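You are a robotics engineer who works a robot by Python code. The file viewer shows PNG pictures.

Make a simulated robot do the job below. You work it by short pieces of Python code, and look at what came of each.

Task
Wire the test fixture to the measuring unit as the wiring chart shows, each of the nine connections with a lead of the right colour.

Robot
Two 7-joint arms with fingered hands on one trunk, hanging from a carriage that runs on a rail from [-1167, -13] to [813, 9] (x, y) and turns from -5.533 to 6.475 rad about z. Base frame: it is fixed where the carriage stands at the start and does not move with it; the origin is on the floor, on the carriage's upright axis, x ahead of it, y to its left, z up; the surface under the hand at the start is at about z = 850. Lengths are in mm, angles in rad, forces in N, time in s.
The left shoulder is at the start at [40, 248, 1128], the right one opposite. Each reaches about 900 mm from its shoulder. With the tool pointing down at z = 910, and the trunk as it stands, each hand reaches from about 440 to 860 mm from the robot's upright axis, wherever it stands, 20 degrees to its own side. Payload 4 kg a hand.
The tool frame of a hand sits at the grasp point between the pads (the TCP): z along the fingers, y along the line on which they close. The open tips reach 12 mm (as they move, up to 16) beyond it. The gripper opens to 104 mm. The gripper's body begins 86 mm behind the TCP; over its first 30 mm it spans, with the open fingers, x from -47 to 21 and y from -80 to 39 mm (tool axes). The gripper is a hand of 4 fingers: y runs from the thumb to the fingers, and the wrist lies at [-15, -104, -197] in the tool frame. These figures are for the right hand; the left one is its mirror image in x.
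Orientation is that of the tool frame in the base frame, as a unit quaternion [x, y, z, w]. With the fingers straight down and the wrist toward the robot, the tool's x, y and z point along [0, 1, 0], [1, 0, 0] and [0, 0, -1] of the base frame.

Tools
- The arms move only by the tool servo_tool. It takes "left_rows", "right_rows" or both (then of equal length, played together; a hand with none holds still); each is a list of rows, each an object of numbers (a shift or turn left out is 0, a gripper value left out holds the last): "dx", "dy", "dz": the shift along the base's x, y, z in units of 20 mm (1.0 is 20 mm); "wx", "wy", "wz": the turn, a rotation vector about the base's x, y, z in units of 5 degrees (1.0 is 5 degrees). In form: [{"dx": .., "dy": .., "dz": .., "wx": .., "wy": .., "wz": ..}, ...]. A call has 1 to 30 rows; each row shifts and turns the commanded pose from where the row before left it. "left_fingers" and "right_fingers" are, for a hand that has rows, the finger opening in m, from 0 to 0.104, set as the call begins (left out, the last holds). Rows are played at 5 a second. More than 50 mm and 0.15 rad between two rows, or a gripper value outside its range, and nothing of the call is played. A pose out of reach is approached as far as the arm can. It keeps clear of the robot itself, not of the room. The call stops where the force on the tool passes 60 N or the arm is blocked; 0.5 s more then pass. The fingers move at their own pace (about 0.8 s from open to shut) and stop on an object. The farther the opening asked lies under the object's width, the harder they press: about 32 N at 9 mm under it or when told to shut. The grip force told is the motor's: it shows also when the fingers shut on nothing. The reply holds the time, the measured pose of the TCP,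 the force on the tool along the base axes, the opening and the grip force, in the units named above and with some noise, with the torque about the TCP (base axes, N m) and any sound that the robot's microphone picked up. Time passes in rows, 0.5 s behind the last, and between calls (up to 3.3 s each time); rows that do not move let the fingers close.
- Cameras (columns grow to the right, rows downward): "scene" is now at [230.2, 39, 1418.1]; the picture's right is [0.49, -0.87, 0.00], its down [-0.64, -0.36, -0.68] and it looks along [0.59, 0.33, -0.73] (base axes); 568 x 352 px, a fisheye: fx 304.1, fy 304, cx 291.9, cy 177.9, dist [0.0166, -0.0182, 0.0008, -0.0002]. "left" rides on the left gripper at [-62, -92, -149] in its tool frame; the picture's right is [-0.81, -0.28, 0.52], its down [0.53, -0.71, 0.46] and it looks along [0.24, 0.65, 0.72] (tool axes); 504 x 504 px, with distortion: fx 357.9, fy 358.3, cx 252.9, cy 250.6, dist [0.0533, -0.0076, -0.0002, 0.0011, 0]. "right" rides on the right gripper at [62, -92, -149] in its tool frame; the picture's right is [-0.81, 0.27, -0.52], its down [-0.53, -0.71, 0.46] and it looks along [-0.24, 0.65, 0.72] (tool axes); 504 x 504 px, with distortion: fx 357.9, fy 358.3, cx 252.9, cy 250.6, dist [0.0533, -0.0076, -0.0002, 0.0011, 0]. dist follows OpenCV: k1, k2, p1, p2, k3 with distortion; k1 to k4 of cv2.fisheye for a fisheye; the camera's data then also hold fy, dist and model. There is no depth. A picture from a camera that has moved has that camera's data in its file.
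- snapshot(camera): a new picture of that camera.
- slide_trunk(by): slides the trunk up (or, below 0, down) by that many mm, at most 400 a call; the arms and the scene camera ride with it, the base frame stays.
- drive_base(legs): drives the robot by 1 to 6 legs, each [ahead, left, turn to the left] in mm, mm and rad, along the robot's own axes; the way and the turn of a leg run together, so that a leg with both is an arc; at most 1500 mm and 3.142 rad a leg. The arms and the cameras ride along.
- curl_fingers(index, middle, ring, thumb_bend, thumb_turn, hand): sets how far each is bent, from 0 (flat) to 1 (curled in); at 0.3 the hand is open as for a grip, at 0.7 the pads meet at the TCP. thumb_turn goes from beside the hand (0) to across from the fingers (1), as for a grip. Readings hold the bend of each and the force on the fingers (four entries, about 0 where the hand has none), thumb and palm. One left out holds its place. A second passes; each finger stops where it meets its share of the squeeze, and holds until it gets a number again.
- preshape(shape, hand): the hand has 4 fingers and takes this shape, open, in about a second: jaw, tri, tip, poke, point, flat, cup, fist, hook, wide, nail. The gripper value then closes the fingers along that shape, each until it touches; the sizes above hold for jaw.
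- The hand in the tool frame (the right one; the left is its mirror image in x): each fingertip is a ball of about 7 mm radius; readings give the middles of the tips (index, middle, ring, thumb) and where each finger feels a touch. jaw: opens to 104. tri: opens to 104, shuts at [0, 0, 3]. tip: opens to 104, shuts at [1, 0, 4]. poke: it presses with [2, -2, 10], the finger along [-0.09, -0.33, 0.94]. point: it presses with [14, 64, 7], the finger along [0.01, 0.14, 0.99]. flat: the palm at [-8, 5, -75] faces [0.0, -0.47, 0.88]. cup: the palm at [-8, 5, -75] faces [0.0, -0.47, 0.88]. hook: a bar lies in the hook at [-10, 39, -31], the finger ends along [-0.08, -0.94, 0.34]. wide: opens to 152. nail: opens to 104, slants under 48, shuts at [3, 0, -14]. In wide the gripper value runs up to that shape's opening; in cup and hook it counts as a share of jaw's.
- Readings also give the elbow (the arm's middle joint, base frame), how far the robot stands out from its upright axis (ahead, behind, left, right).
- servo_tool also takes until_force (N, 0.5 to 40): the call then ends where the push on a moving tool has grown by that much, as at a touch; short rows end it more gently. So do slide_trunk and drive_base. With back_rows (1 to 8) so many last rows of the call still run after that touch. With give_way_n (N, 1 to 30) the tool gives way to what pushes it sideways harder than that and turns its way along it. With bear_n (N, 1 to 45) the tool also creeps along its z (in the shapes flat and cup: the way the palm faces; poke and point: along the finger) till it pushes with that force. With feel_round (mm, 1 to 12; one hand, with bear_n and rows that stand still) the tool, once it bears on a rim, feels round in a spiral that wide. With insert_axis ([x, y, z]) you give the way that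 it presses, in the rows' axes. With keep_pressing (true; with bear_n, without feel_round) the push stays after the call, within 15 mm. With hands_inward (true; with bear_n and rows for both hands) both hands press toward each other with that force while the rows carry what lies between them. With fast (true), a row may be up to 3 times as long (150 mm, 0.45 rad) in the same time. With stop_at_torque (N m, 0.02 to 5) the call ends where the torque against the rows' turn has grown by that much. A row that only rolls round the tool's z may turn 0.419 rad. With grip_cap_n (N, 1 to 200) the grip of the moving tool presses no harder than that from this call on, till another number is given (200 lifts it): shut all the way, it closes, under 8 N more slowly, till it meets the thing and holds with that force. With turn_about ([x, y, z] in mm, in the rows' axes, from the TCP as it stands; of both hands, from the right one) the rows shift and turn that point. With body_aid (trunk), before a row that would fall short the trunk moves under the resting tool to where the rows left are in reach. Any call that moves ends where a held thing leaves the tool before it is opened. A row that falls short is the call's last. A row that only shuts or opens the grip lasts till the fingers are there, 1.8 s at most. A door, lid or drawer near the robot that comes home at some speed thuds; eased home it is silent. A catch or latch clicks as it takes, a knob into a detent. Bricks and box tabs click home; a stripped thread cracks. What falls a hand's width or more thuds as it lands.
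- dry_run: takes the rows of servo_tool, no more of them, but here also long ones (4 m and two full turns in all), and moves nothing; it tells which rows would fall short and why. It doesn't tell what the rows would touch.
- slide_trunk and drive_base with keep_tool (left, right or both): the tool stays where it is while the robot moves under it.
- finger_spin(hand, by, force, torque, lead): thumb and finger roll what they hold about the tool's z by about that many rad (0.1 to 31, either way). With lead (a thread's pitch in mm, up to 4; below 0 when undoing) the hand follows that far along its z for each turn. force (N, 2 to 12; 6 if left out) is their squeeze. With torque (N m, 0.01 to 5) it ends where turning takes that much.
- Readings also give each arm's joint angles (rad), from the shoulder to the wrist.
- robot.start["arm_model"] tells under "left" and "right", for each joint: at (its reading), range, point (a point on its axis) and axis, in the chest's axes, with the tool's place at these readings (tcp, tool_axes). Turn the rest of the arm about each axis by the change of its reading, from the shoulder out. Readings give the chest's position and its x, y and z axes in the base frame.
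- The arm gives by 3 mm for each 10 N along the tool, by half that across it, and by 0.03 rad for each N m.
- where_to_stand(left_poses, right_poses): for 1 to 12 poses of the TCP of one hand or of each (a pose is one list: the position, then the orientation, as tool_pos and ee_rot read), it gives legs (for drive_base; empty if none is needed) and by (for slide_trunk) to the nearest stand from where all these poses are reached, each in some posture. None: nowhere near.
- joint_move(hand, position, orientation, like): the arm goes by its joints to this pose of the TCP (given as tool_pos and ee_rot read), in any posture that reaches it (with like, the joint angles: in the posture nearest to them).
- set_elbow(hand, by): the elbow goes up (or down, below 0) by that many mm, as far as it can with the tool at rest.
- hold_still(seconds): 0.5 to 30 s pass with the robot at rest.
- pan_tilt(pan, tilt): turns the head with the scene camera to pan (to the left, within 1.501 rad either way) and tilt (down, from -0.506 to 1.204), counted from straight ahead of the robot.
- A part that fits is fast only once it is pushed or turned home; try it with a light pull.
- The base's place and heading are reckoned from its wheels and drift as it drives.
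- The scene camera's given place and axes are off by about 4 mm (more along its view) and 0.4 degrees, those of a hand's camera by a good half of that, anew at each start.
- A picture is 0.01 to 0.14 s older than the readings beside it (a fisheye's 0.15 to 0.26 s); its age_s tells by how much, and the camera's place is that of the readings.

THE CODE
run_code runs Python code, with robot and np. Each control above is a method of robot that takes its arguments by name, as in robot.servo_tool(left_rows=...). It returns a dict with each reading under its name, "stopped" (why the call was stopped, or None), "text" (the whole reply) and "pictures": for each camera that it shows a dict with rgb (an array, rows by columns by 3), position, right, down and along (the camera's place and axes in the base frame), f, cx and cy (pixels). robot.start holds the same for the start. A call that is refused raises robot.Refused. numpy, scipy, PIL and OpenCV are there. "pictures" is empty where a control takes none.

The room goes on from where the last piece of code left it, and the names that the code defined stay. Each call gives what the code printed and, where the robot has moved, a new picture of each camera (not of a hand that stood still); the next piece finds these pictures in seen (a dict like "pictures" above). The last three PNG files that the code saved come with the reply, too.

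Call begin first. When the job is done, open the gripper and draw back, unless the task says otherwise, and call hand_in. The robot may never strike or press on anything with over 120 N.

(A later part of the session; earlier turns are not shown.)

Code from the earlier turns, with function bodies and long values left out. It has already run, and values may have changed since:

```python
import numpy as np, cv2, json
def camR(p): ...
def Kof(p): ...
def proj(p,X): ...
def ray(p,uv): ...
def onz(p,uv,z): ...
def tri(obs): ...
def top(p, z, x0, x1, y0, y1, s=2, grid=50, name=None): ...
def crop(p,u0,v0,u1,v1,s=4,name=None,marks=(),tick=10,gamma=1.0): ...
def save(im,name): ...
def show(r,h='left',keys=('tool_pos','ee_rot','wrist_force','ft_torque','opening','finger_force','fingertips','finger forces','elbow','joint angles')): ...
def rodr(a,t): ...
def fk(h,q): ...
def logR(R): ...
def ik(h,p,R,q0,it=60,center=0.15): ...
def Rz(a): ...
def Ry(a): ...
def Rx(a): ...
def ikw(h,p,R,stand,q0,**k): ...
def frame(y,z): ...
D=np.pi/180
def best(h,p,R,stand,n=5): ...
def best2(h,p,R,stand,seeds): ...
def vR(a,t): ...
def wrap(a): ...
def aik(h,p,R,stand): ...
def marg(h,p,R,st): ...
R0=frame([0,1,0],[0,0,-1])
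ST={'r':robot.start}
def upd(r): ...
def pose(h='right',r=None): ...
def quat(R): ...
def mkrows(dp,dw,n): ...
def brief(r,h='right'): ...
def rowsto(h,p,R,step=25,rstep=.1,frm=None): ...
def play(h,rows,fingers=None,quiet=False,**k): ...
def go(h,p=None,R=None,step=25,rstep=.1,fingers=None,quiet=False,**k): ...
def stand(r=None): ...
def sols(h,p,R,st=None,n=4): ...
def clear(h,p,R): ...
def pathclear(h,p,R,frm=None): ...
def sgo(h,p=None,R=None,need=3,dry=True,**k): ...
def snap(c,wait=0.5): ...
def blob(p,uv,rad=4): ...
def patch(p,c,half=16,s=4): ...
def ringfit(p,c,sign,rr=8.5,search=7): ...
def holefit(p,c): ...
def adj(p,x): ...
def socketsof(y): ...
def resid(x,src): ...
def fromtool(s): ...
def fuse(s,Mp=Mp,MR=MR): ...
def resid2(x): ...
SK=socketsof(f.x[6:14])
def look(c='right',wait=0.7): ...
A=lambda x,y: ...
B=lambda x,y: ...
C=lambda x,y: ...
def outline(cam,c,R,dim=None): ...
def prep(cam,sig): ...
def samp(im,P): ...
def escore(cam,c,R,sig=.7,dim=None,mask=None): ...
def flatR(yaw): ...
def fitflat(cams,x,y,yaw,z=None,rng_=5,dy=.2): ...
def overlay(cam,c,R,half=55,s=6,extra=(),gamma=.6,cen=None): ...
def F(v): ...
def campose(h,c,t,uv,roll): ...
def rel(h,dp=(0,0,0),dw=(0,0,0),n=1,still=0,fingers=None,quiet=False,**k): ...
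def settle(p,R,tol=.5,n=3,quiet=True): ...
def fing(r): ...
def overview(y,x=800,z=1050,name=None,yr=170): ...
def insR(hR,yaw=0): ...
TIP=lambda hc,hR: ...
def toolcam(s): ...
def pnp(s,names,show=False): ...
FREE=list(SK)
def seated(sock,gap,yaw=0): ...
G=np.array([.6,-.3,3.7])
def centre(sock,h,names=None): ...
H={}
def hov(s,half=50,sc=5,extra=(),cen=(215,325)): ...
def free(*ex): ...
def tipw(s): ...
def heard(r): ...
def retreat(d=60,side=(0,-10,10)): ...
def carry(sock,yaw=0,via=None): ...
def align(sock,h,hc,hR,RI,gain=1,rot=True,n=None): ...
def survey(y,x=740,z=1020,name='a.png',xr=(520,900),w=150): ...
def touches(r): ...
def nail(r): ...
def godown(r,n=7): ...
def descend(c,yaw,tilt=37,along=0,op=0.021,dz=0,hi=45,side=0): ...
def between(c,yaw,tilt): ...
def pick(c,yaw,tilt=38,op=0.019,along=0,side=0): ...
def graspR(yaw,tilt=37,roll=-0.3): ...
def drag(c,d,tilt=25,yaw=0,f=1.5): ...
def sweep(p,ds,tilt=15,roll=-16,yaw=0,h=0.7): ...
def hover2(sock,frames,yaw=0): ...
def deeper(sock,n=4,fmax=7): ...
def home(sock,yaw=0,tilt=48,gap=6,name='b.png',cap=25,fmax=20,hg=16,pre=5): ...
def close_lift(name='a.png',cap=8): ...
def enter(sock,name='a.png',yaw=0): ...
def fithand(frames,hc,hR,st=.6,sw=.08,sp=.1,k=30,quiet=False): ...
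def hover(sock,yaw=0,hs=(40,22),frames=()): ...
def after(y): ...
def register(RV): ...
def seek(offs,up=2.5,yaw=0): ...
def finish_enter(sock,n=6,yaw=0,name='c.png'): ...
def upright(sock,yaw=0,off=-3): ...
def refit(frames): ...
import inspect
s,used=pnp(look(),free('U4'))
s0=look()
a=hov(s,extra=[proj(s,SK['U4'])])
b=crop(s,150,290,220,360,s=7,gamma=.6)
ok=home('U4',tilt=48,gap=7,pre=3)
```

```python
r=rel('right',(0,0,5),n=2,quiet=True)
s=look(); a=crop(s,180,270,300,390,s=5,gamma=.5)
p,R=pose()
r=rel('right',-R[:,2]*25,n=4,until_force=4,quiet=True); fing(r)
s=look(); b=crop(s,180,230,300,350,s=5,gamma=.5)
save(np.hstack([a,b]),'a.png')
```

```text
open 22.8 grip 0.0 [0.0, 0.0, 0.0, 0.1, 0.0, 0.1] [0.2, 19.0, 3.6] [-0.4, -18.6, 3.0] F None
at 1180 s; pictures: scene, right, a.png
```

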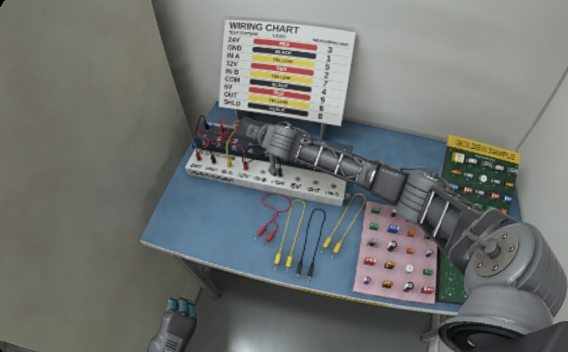

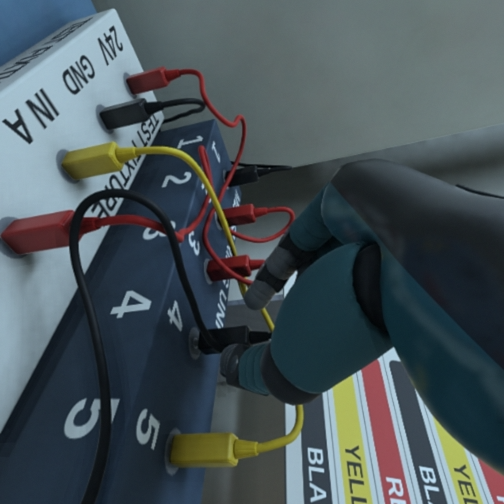

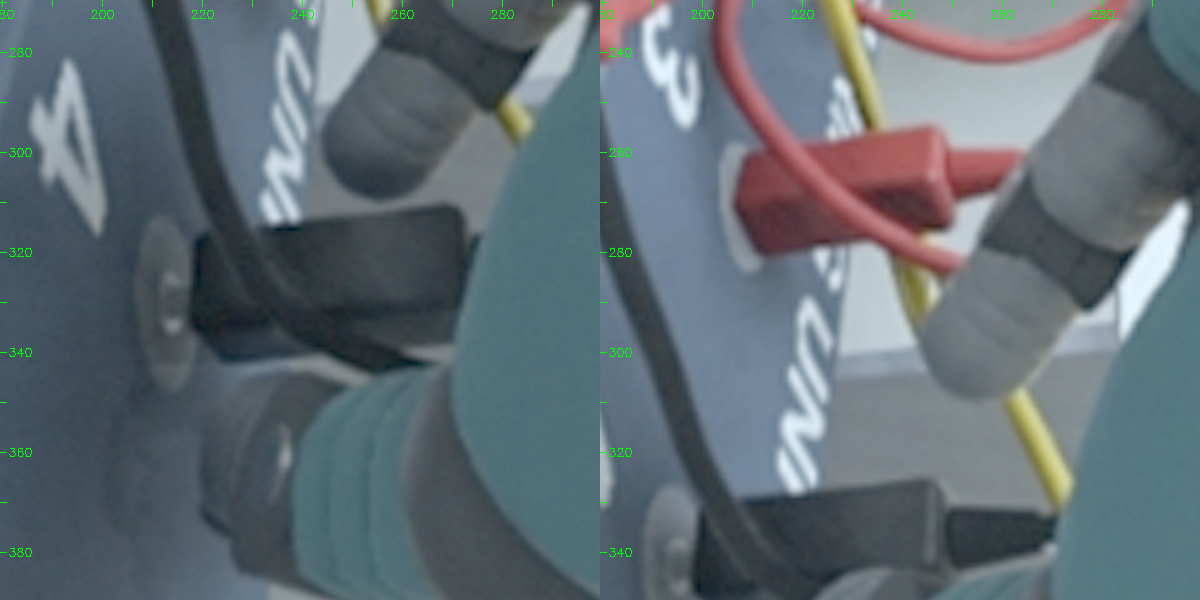

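```python
p,R=pose()
r=rel('right',R[:,2]*25+np.array([0,0,3]),n=5,until_force=4,quiet=True); fing(r)
ok=home('U4',tilt=48,gap=4,pre=3,hg=17); print(ok)
```

```text
open 22.8 grip 0.0 [0.1, 0.0, 0.0, 0.0, 0.0, 0.0] [0.2, 19.0, 3.6] [-0.4, -18.6, 3.0] F None
  centre by [3.6 2.1 0.1] [-10.   -0.    0.1]
  grip point [ 0.5 -0.4 22.1] []
   open 4.6 grip 24.0 [18.4, 0.0, 0.0, 0.0, 11.1, 0.0] [1.7, 9.7, 4.9] [-4.0, -10.0, 2.0] F [-0.71, 0.39, 0.42] right_touch: [[1.4, 5.4, 4.8], -, -, [-2.9, -4.5, 2.4]]
    2.5 [-2.86 -0.23  3.1 ] dh 4.9 [1.7, 10.0, 4.2] [-4.9, -10.3, 2.2] 
    5.0 [-2.68  0.19  6.49] dh 4.7 [1.7, 10.0, 4.2] [-4.9, -10.3, 2.2] 
    6.5 [-2.25  0.32  7.55] dh 4.7 [1.7, 10.0, 4.2] [-5.2, -9.2, 1.9] 
    8.0 [-1.52 -0.81  8.9 ] dh 4.5 [1.2, 9.1, 4.0] [-7.1, -8.3, 1.6] 
no snap
False
at 1196 s; pictures: scene, right, b.png
```

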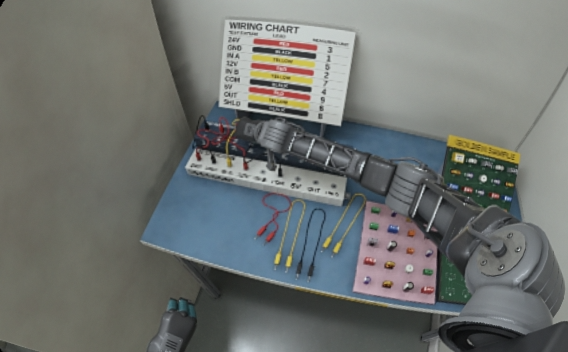

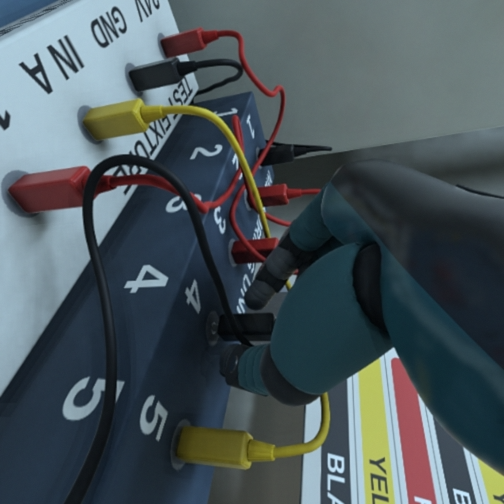

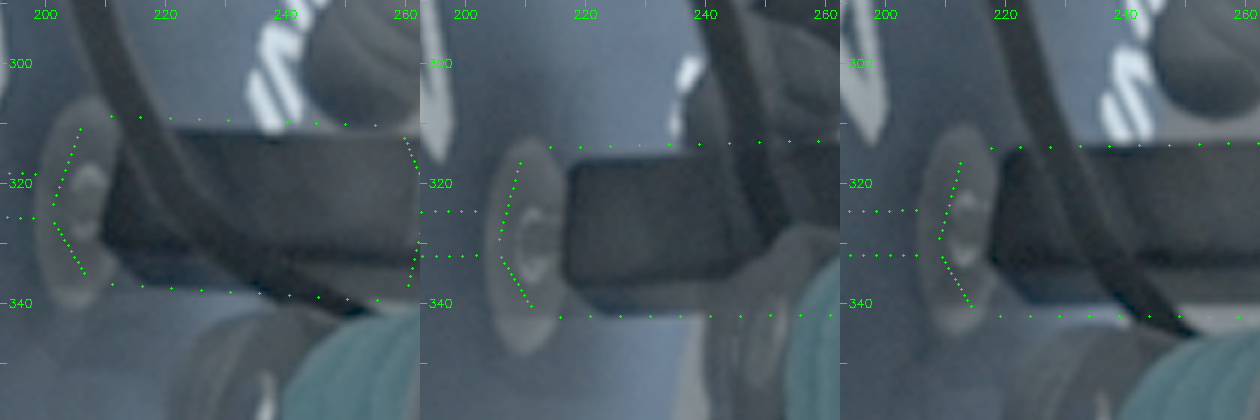

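```python
r=rel('right',(0,0,3),n=1,quiet=True)
p,R=pose()
r=rel('right',(0,0,0),(0,0,18*D),n=6,turn_about=(R@G).tolist(),until_force=4,quiet=True); fing(r); brief(r)
s=look(); print(np.round(s['tp']+s['tR']@G-SK['U4'],1))
L=[]
for yw in (10,20,30):
    L.append(overlay(s,*seated('U4',4,yw*D),half=40,s=6,cen=(235,325),gamma=.5))
save(np.hstack(L),'a.png')
```

```text
open 23.5 grip 0.0 [0.1, 0.0, 0.1, 0.0, 0.0, 0.1] [-0.1, 19.8, 3.9] [0.4, -18.4, 2.5] F None
  right stop: None pos [912.5, 457.9, 961.4] F [-0.1, -0.4, -0.7] open 23.5 grip 0.0 q [0.76, 0.95, -1.04, 1.06, 1.12, -0.19, -0.74] elb [705.0, 2.0, 1231.0] cz 1374.6
[-3.3 -1.5 22.2]
at 1199 s; pictures: scene, right, a.png
```

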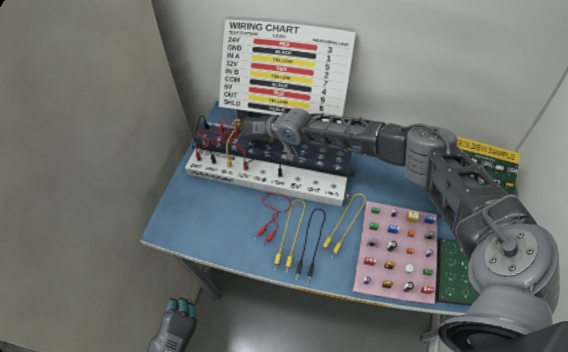

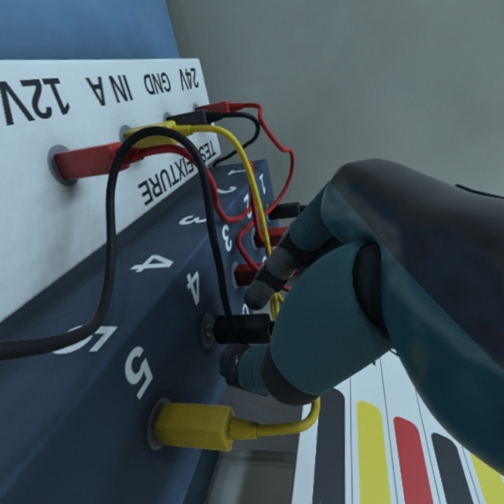

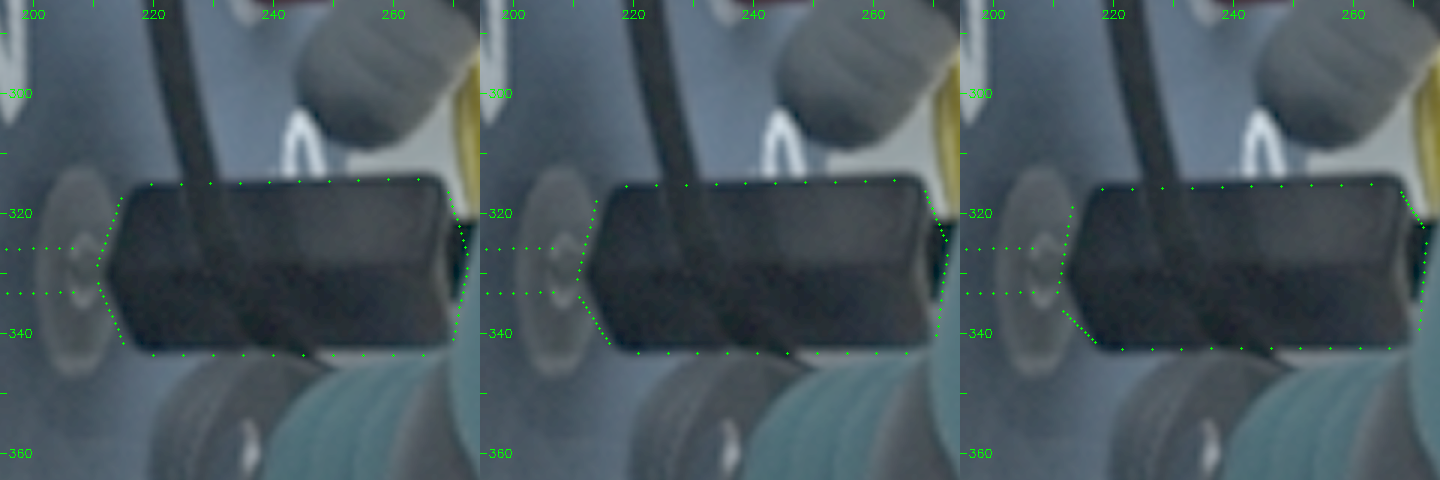

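```python
ok=home('U4',yaw=12*D,tilt=48,gap=4.5,pre=3,hg=17); print(ok)
```

```text
centre by [ 3.4  1.5 -0.7] [-4.1 -1.  -6.3]
  grip point [ 1.2  0.7 20.3] []
   open 0.0 grip 24.8 [25.8, 0.1, 0.0, 0.0, 12.5, 0.1] [1.1, 9.3, 5.0] [-2.1, -12.3, 3.3] F [0.19, 0.31, 1.43] right_touch: [[0.3, 5.2, 5.2], -, -, [-1.2, -6.9, 3.5]]
    2.5 [-0.64  0.65  4.29] dh 2.2 [0.6, 8.1, 4.8] [-4.8, -12.1, 3.6] 
    4.0 [-0.69  1.61  6.95] dh 3.3 [0.6, 8.1, 4.8] [-4.9, -10.3, 2.1] 
    5.5 [-0.63 -0.2   8.22] dh 4.0 [0.6, 8.1, 4.8] [-5.4, -10.6, 2.8] 
    7.0 [-1.71 -0.41  9.91] dh 3.1 [0.6, 8.1, 4.8] [-7.5, -11.5, 2.2] 
no snap
False
at 1213 s; pictures: scene, right, b.png
```

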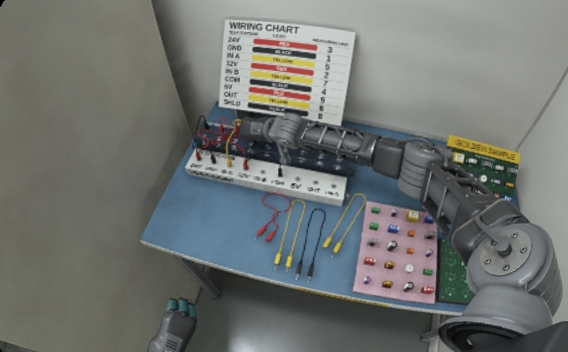

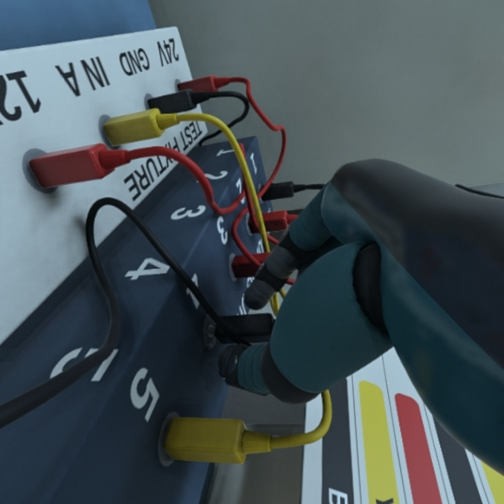

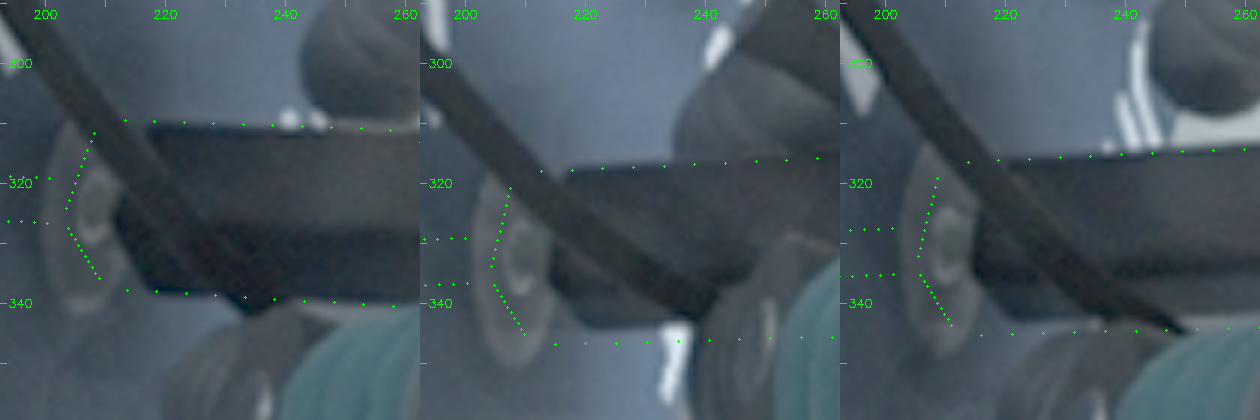

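```python
r=rel('right',(0,0,4),n=1,quiet=True)
ok=retreat(d=60,side=(0,0,15)); print(ok); brief(ST['r'])
s=look(); save(crop(s,60,130,330,400,s=4,gamma=.55),'a.png')
l=look('left',0); save(l['rgb'],'b.png')
```

```text
True
  right stop: None pos [879.9, 445.8, 1020.4] F [-0.8, -0.8, 0.2] open 23.3 grip 0.0 q [0.5, 0.99, -0.63, 1.42, 0.52, -0.48, -0.22] elb [699.0, -40.0, 1217.0] cz 1374.6
at 1219 s; pictures: scene, right, a.png, b.png
```

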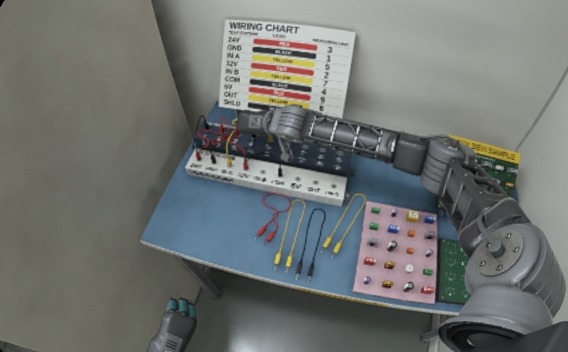

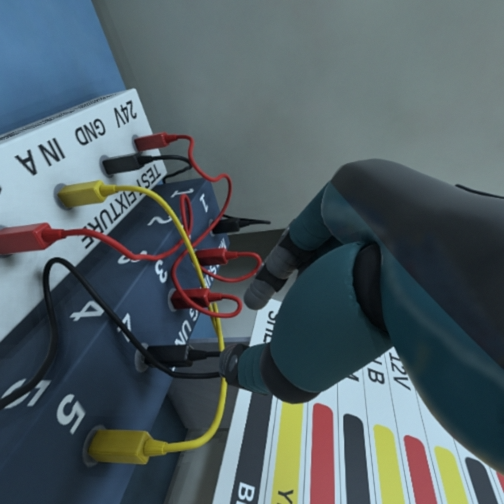

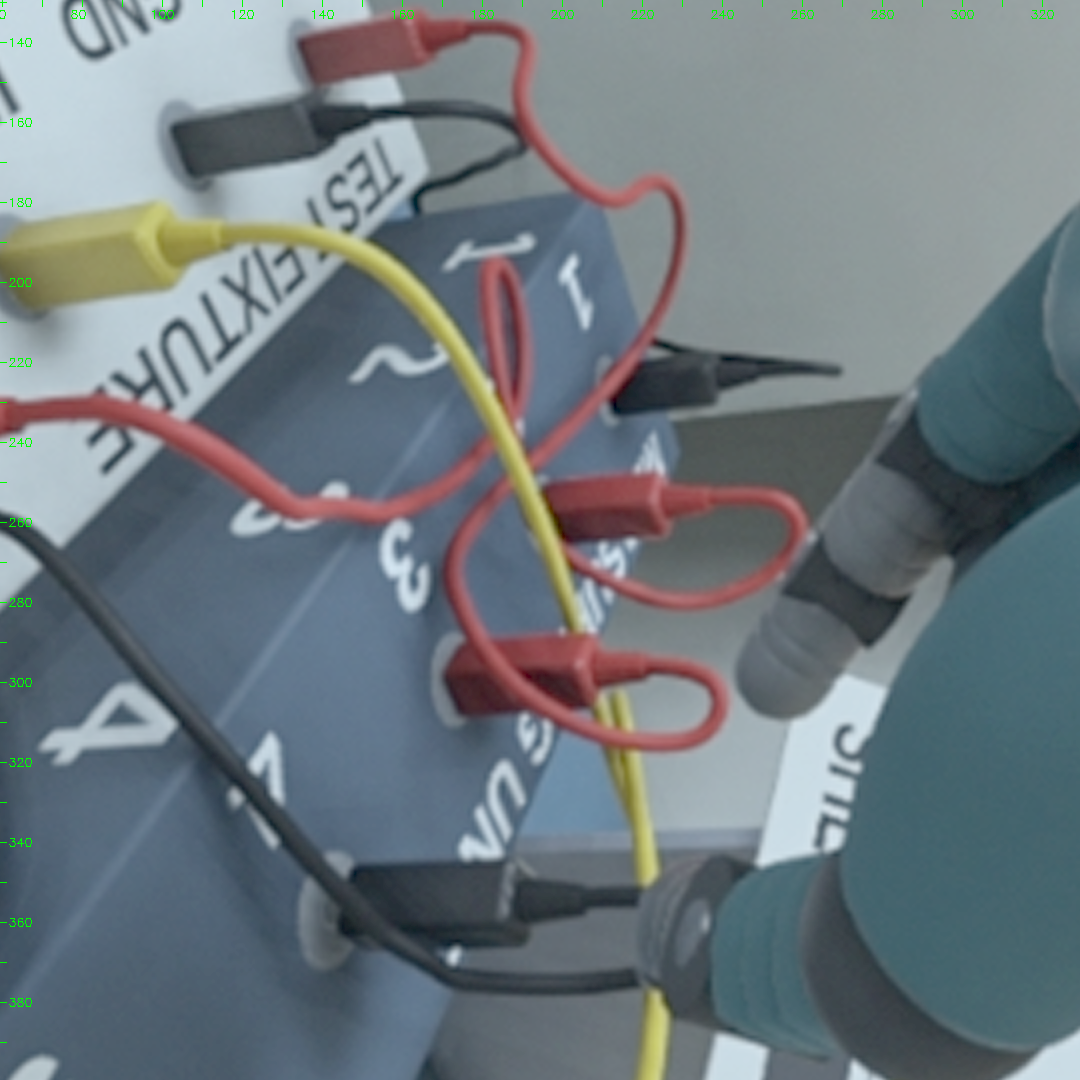

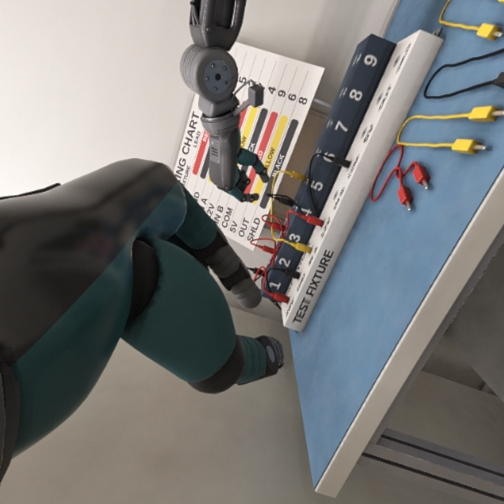

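```python
v1=look()
sgo('right',(880,470,1055),Ry(-42*D)@R0,quiet=True,until_force=5); v2=look(); brief(ST['r'])
sgo('right',(880,520,1060),Rz(-12*D)@Ry(-42*D)@R0,quiet=True,until_force=5); v3=look(); brief(ST['r'])
L=[]
for v in (v2,v3):
    u=proj(v,SK['U4']+[0,0,25]); u=np.array(u).ravel()
    L.append(crop(v,int(u[0]-90),int(u[1]-80),int(u[0]+90),int(u[1]+80),s=5,gamma=.55))
save(np.hstack(L),'a.png')
```

```text
right stop: None pos [878.4, 470.1, 1056.0] F [0.03, 0.17, -0.18] open 23.3 grip 0.1 q [0.69, 0.83, -0.65, 1.37, 0.36, -0.89, -0.16] elb [689.0, 22.0, 1208.0] cz 1374.6
  right stop: None pos [879.1, 519.2, 1058.3] F [0.11, 0.31, -0.1] open 23.3 grip 0.0 q [0.87, 0.59, -0.68, 1.08, 0.16, -1.0, -0.03] elb [657.0, 98.0, 1210.0] cz 1374.6
at 1225 s; pictures: scene, right, a.png
```

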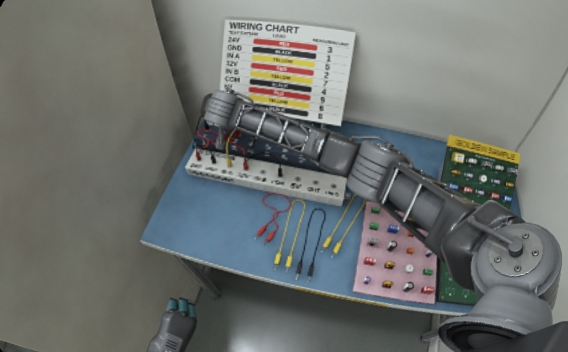

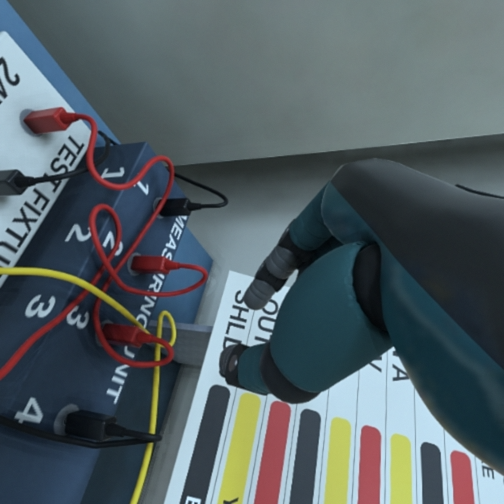

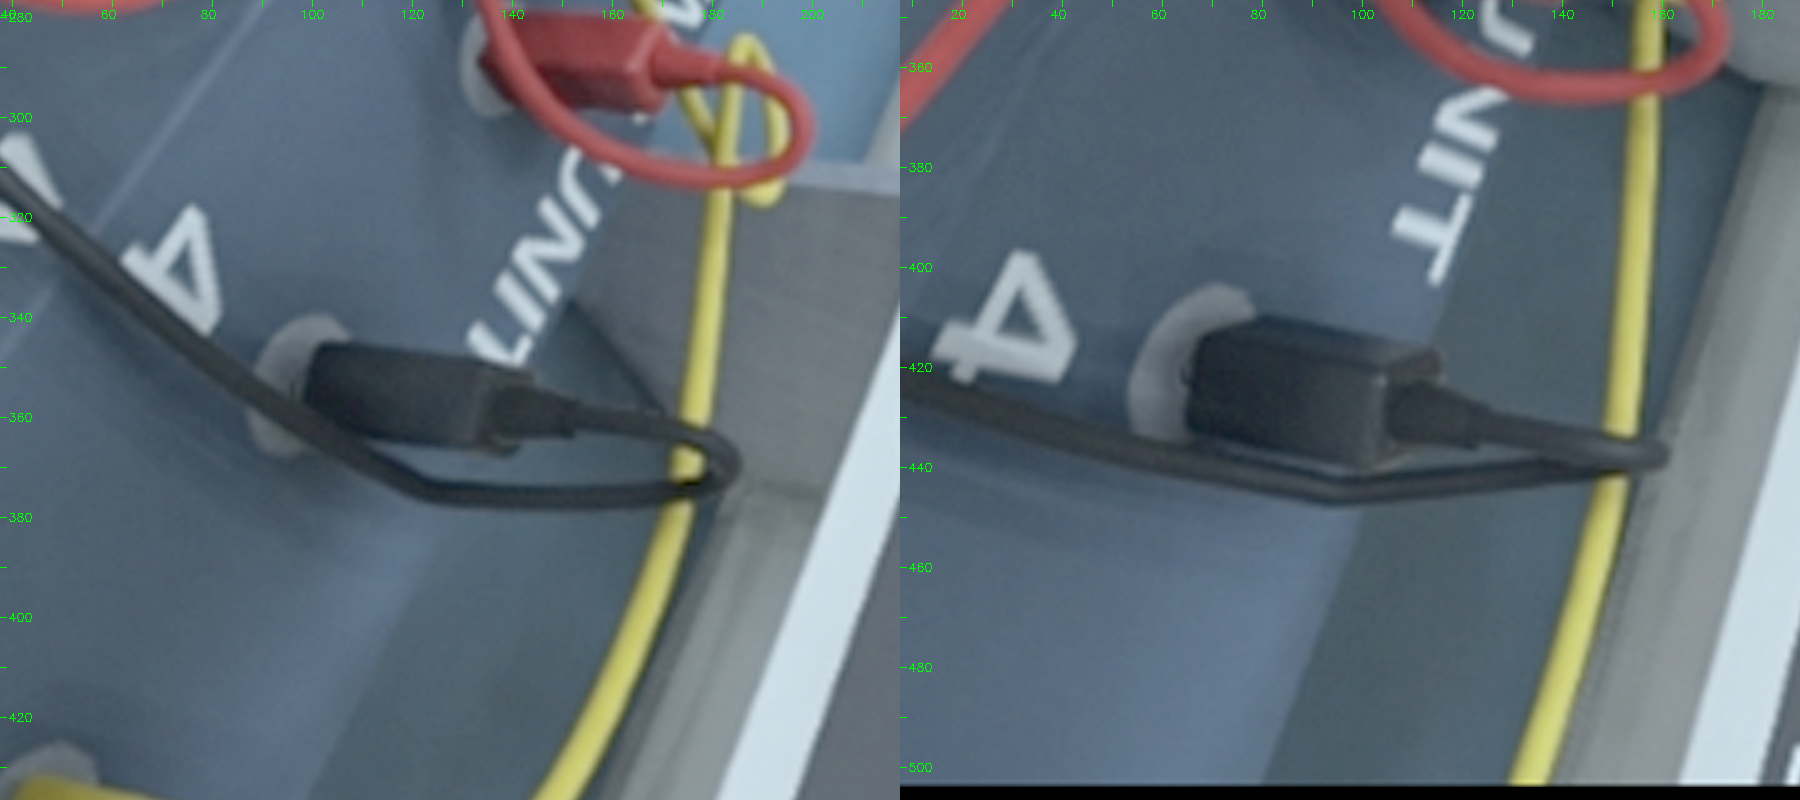

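```python
from scipy.optimize import least_squares
def tri(obs,p0):
    f=lambda p: np.concatenate([np.array(proj(v,p)).ravel()-np.array(u) for v,u in obs])
    o=least_squares(f,p0); return o.x,np.round(o.fun,1)
S=SK['U4']
for nm,obs in (('kink',[(v1,(171,373)),(v2,(123,375)),(v3,(96,445))]),('top',[(v2,(184,369)),(v3,(160,437))]),('relief',[(v1,(205,354)),(v2,(152,360)),(v3,(123,432))]),('ring',[(v1,(143,357)),(v2,(98,353.5)),(v3,(68,419))])):
    p,e=tri(obs,S+[0,0,20]); print(nm,np.round(p-S,1),e)
```

```text
kink [ 5.8 -9.1 22.6] [ 1.2  0.9 -0.6 -0.7 -0.6 -0.3]
top [10.2  2.4 61.8] [-0.1 -0.1  0.1  0. ]
relief [-0.6  0.4 43.7] [-0.1 -0.1 -0.4 -0.1  0.4  0.1]
ring [ 0.6  0.2 -0.6] [-0.4  0.1  0.4 -0.4  0.1  0.3]
at 1225 s; pictures: none, as the robot has not moved
```

```python
best=[]
for yw in range(-10,45,3):
    for gap in (2,3,4,5,6):
        c,R=seated('U4',gap,yw*D)
        best.append((np.mean([escore(v,c,R,.7) for v in (v1,v2,v3)]),yw,gap))
best.sort(reverse=True); print(best[:5])
_,yw,gap=best[0]
save(np.hstack([overlay(v,*seated('U4',gap,yw*D),half=40,s=6,gamma=.5) for v in (v1,v2,v3)]),'a.png')
```

```text
[(np.float64(5.36105772807542), 20, 4), (np.float64(5.359968491515596), 23, 4), (np.float64(5.32552600155972), 23, 3), (np.float64(5.316712652252557), 26, 4), (np.float64(5.316373528376511), 26, 3)]
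at 1225 s; pictures: a.png
```

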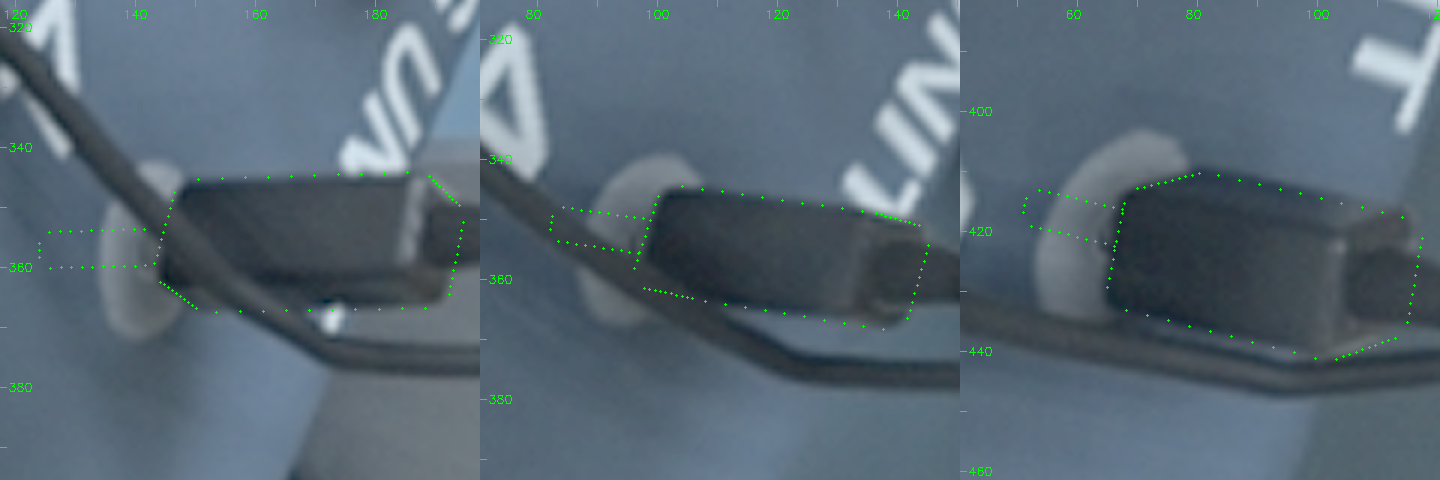

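```python
yw=6*D; Rn=Rz(yw)@Rx(3*D)@Ry((62-90)*D)@R0
pg=SK['U4']+[0,0,41.5]-Rn@G
sgo('right',pg+[-40,-3,45],Rn,quiet=True,until_force=5); brief(ST['r'])
sgo('right',pg+[-25,-2,8],Rn,quiet=True,until_force=5,need=-5); brief(ST['r'])
s=look(); a=crop(s,150,250,310,410,s=4,gamma=.55)
r=rel('right',pg-s['tp'],n=6,until_force=4,quiet=True); fing(r); brief(r)
s=look(); print(np.round(s['tp']+s['tR']@G-SK['U4'],1)); b=overlay(s,*seated('U4',3.7,23*D),half=80,s=4,cen=(230,330),gamma=.55)
save(np.hstack([a,b]),'a.png')
```

```text
right stop: None pos [876.5, 459.7, 1025.6] F [-0.1, 0.3, 0.6] open 23.3 grip 0.0 q [0.65, 0.88, -0.59, 1.28, 0.82, -0.76, -0.44] elb [696.0, 5.0, 1212.0] cz 1376.2
  right stop: None pos [891.8, 458.0, 990.1] F [0.3, 0.0, 0.4] open 23.3 grip 0.1 q [0.65, 0.83, -0.61, 1.15, 0.86, -0.67, -0.52] elb [689.0, 13.0, 1206.0] cz 1376.2
   open 23.3 grip 0.1 [0.1, 0.0, 0.0, 0.1, 0.0, 0.0] [-0.2, 17.4, 4.7] [-0.3, -19.4, 3.0] F None
  right stop: None pos [915.3, 461.0, 979.6] F [-0.5, 0.7, 0.3] open 23.3 grip 0.1 q [0.7, 0.79, -0.61, 1.01, 0.94, -0.64, -0.67] elb [683.0, 34.0, 1207.0] cz 1376.2
[-0.5  0.4 41.2]
at 1234 s; pictures: scene, right, a.png
```

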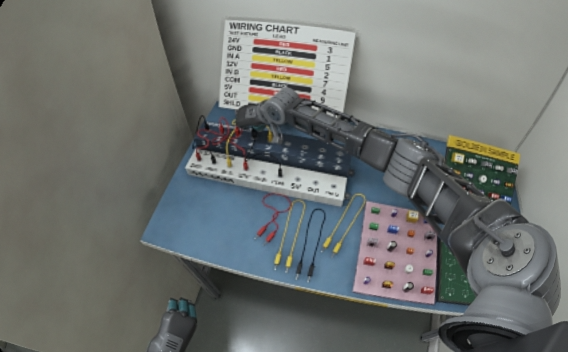

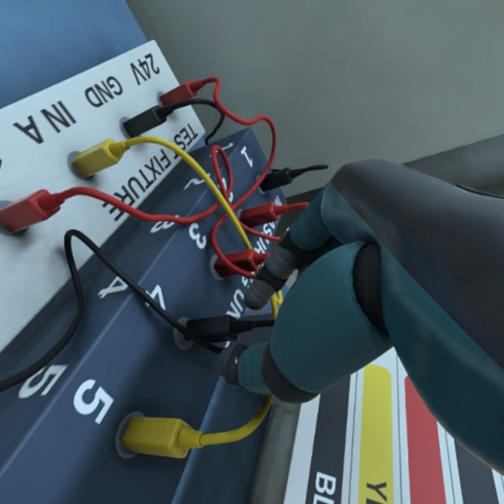

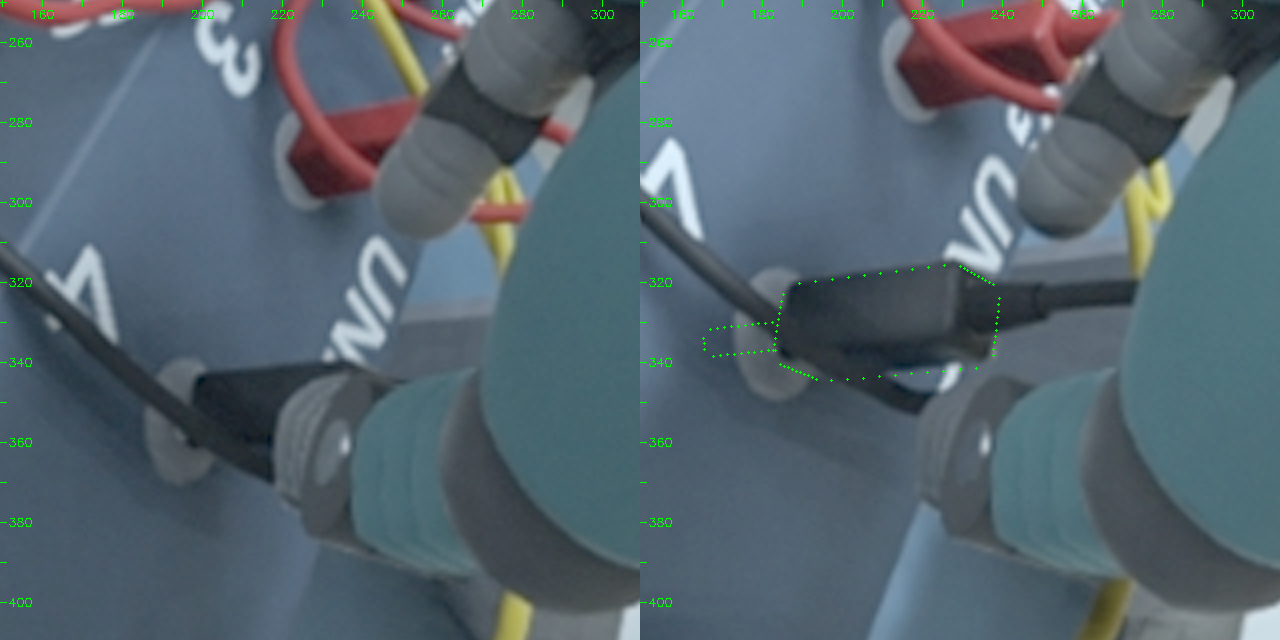

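```python
def shoulder(sock,yaw=0,cap=14,fmax=19,n=14,name='b.png',pyaw=0):
    ax=Rz(yaw)[:,0]
    r=rel('right',n=6,fingers=0.0,grip_cap_n=cap,quiet=True); fing(r)
    s0=look(wait=0)
    snapd=False; z=0; F=np.array(r['right_mean force']); tot=0
    for i in range(n):
        st=2 if F[2]<4 else 1.3
        lat=np.clip(F[:2]*.35,-.8,.8)
        p,R=pose(); t=np.array(r['right_fingertips']); dh=(R@(t[3]-t[0]))[2]
        w=float(np.clip(.5*(dh+.3)/21,0,1.5*D)) if F[2]>4 and tot<6*D else 0; tot+=w
        r=rel('right',(lat[0],lat[1],-st),ax*w,still=3,quiet=True,turn_about=(R@G).tolist()); z+=st
        F=np.array(r['right_mean force']); print('   %.1f'%z,F,'dh %.1f'%dh,r['right_fingertips'][0],r['right_fingertips'][3],heard(r))
        if 'snap' in heard(r): snapd=True
        if (snapd and F[2]>12.5) or F[2]>fmax or abs(r['right_fingertips'][0][0]-r['right_fingertips'][3][0])>9: break
    s1=look()
    rel('right',(0,0,min(9,F[2]*.55)),n=2,still=1,quiet=True)
    r=rel('right',n=4,fingers=0.022,quiet=True)
    s2=look()
    save(np.hstack([overlay(s,*seated(sock,0,pyaw),half=45,s=6,cen=(220,328),gamma=.5) for s in (s0,s1,s2)]),name)
    print('SNAP' if snapd else 'no snap')
    if snapd and sock in FREE: FREE.remove(sock)
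    return snapd
ok=shoulder('U4',yaw=6*D,pyaw=23*D)
```

```text
open 0.0 grip 6.5 [6.9, 0.1, 0.0, 0.1, 6.5, 0.1] [1.7, 8.5, 4.6] [0.0, -8.0, 3.3] F [-0.13, -0.05, 0.69] right_touch: [[1.0, 5.0, 5.0], -, -, [0.1, -1.8, 4.7]]
   2.0 [-1.21 -0.43  3.29] dh 1.1 [1.1, 7.2, 4.9] [-0.6, -7.2, 4.2] 
   4.0 [-1.28 -0.49  5.02] dh 0.7 [1.1, 7.2, 4.9] [-0.6, -7.2, 4.2] 
   5.3 [-1.38 -0.56  6.31] dh 0.6 [1.1, 7.2, 4.9] [-2.0, -6.9, 2.9] 
   6.6 [-3.7  -2.01  6.77] dh 2.1 [2.0, 4.2, 2.9] [-4.7, -6.9, 2.8] 
   7.9 [-3.98 -2.79  8.74] dh 2.0 [1.7, 3.2, 3.7] [-3.2, -6.4, 2.7] 
   9.2 [-3.89 -2.28  9.33] dh 1.9 [1.7, 3.2, 3.7] [-3.2, -6.4, 2.7] 
   10.5 [-3.08 -2.06 10.45] dh 1.7 [1.7, 3.2, 3.7] [-3.5, -4.9, 3.1] 
   11.8 [-3.52 -2.32 12.55] dh 1.4 [1.7, 3.2, 3.7] [-3.5, -4.9, 3.1] 
   13.1 [-2.45 -0.73 10.63] dh 1.4 [1.7, 3.2, 3.7] [-3.5, -4.9, 3.1] heard: snap
   14.4 [-1.24 -0.58  9.99] dh 1.4 [1.7, 3.5, 4.2] [-3.9, -3.9, 3.0] 
   15.7 [-1.33 -0.19 11.17] dh 2.3 [1.7, 3.5, 4.2] [-3.9, -3.9, 3.0] 
   17.0 [-1.73 -1.01 12.86] dh 2.2 [1.7, 3.5, 4.2] [-3.9, -3.9, 3.0] 
SNAP
at 1252 s; pictures: scene, right, b.png
```

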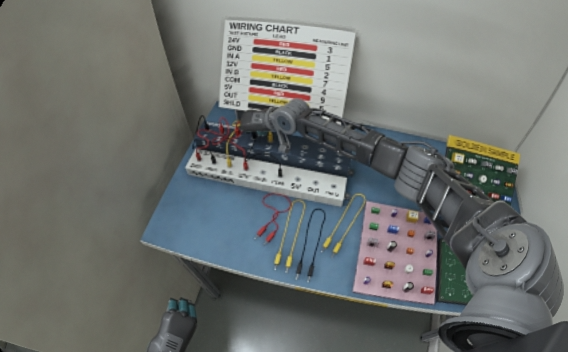

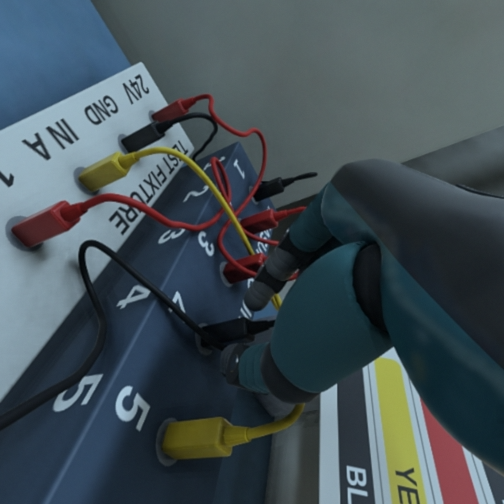

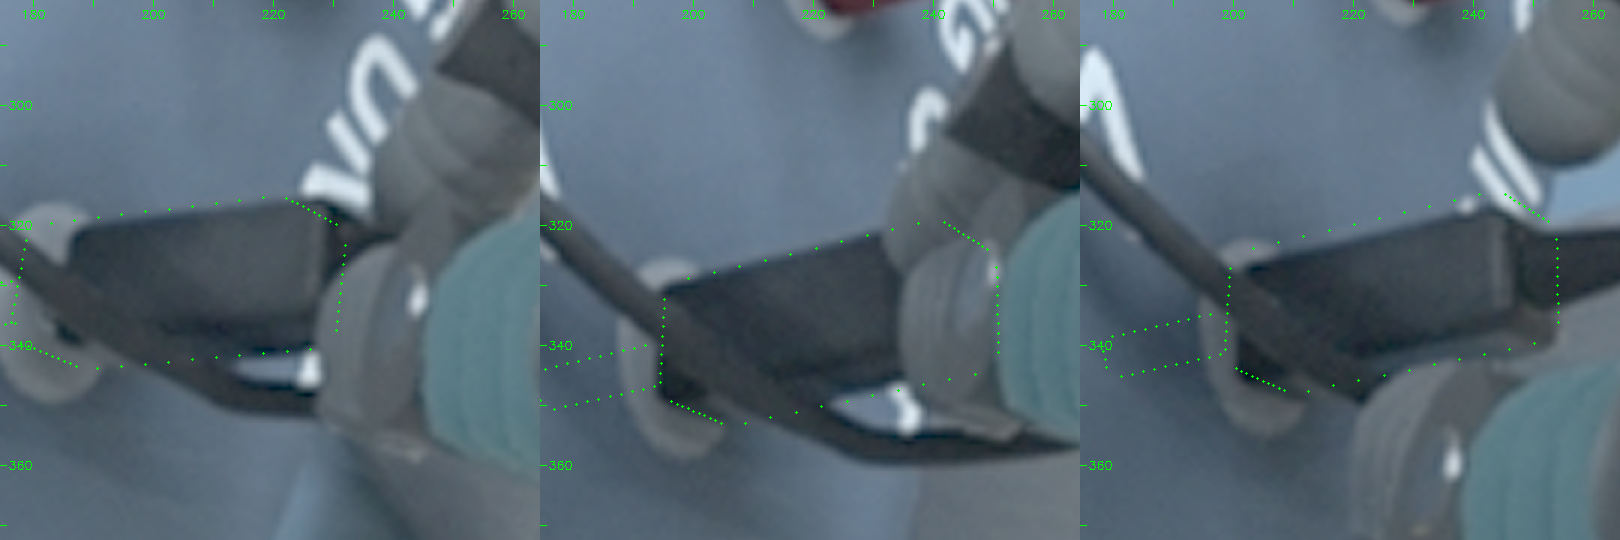

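```python
ok=retreat(side=(0,0,15)); print(ok)
sgo('right',(850,400,1060),Ry(-28*D)@R0,quiet=True,until_force=6)
sgo('right',(800,350,1040),Rx(-25*D)@Ry(-15*D)@R0,quiet=True,until_force=6); o1=look(); save(cv2.resize(o1['rgb'],None,fx=2,fy=2,interpolation=cv2.INTER_CUBIC),'b.png')
o=survey(260,690,1000,xr=(510,860),w=130); brief(ST['r'])
for xy in ((575,285),(575,253)):
    print(fitflat([o],*xy,0))
```

```text
True
  right stop: None pos [689.2, 260.3, 997.3] F [0.14, 0.04, 0.31] open 21.0 grip 0.1 q [0.27, 1.16, -0.54, 2.02, 0.85, -1.37, 0.14] elb [711.0, -99.0, 1244.0] cz 1376.7
(array([571.29183591, 286.5040946 , 856.5       ]), np.float64(0.026782497622485957), np.float64(7.487086853549288))
(array([570.72137998, 254.17274357, 856.5       ]), np.float64(0.03281878338604281), np.float64(6.462670059659627))
at 1267 s; pictures: scene, right, b.png, a.png
```

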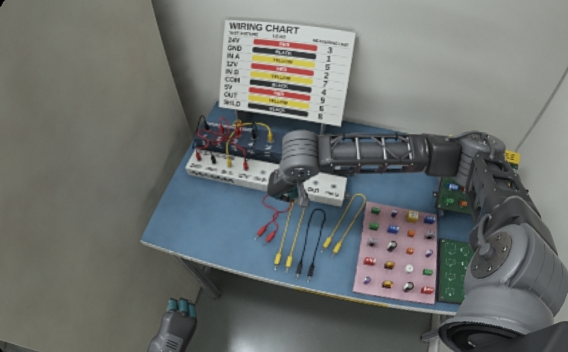

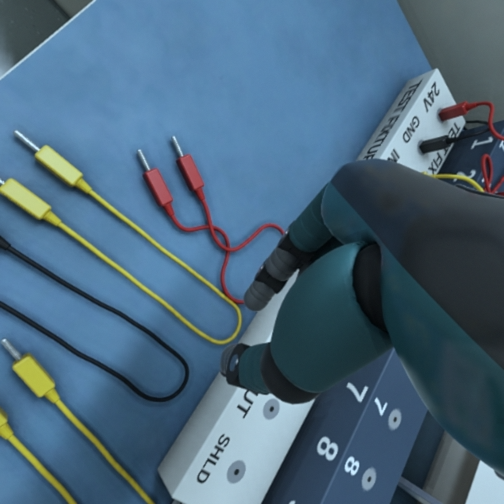

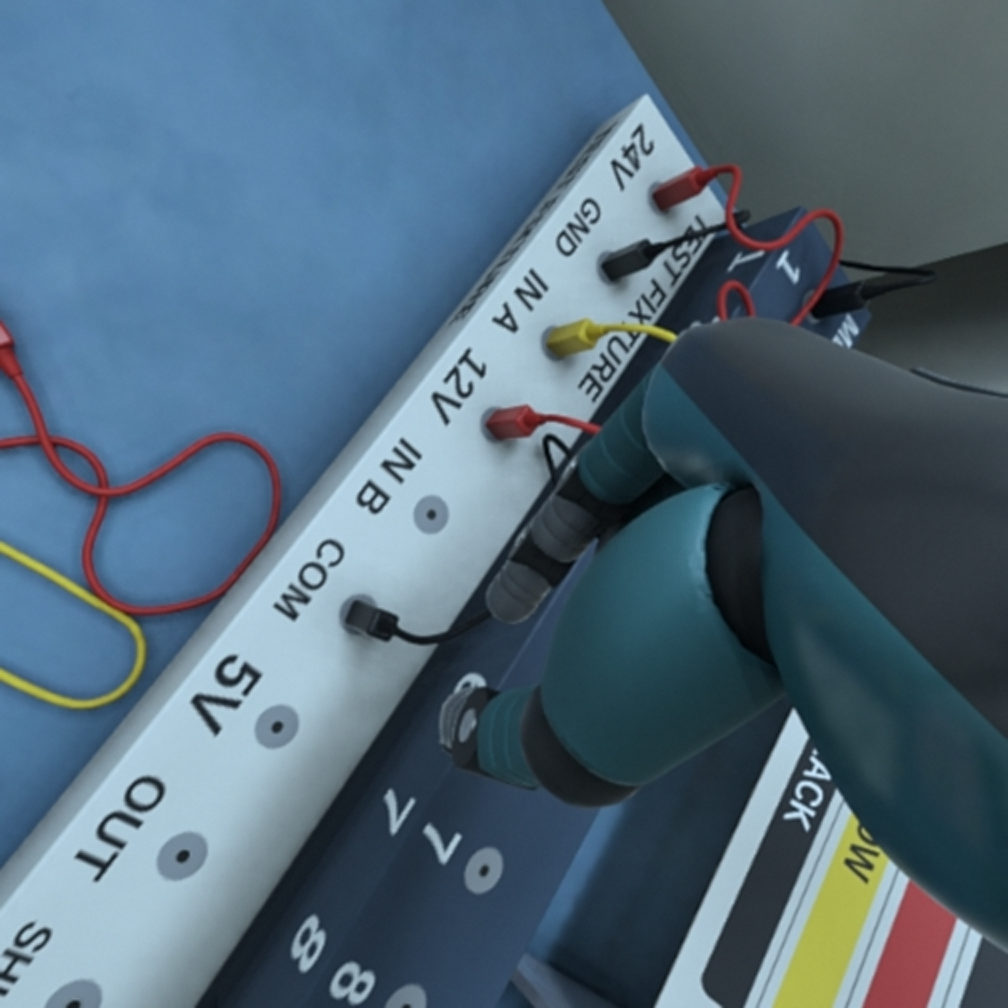

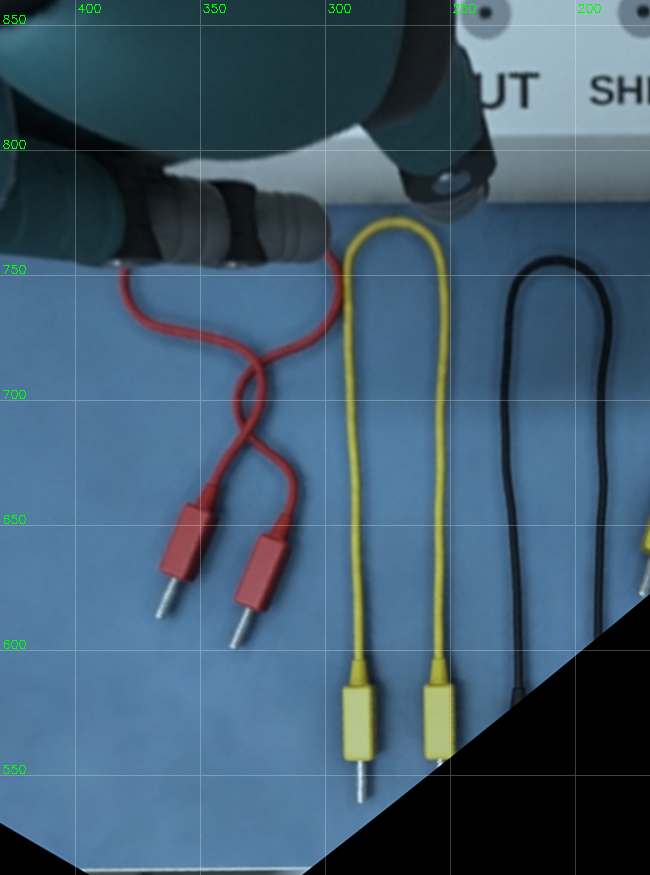

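```python
c,yw,sc=fitflat([o],571.3,286.5,0.02)
sgo('right',(c[0]+55,c[1],950),Ry(20*D)@R0,quiet=True); brief(ST['r'])
pick(c,yw,37); brief(ST['r']); save(H['im0'],'a.png')
```

```text
right stop: None pos [627.3, 285.9, 952.9] F [0.5, 0.4, 0.4] open 21.0 grip 0.2 q [-0.14, 1.21, -0.32, 1.9, 1.48, -0.63, -0.07] elb [700.0, -150.0, 1252.0] cz 1376.7
target [573.7 286.6 861.8] at [574.9, 287.1, 862.7]
   open 21.0 grip 0.0 [0.1, 0.1, 0.0, 0.0, 1.7, 0.0] [0.3, 16.9, 4.1] [-0.3, -16.8, 2.0] F [0.31, 0.21, 1.25] right_touch: [-, -, -, [-4.6, -20.4, 9.3]]
   open 18.7 grip 0.0 [0.6, 0.0, 0.1, 0.0, 1.1, 0.0] [0.3, 16.9, 4.1] [-0.3, -16.8, 2.0] F [0.5, 0.4, 1.44] right_touch: [[-4.8, 17.8, 12.0], -, -, [-5.3, -21.2, 8.1]]
  refit [-0.  -0.5  0. ] 0.017
  hc [-0.7 -1.3  6.8]
  right stop: None pos [574.7, 287.3, 862.8] F [0.11, 0.23, 1.69] open 21.2 grip 0.0 q [-0.07, 0.88, -0.39, 1.56, 1.76, -0.77, -0.48] elb [647.0, -130.0, 1158.0] cz 1376.7
at 1280 s; pictures: scene, right, a.png
```

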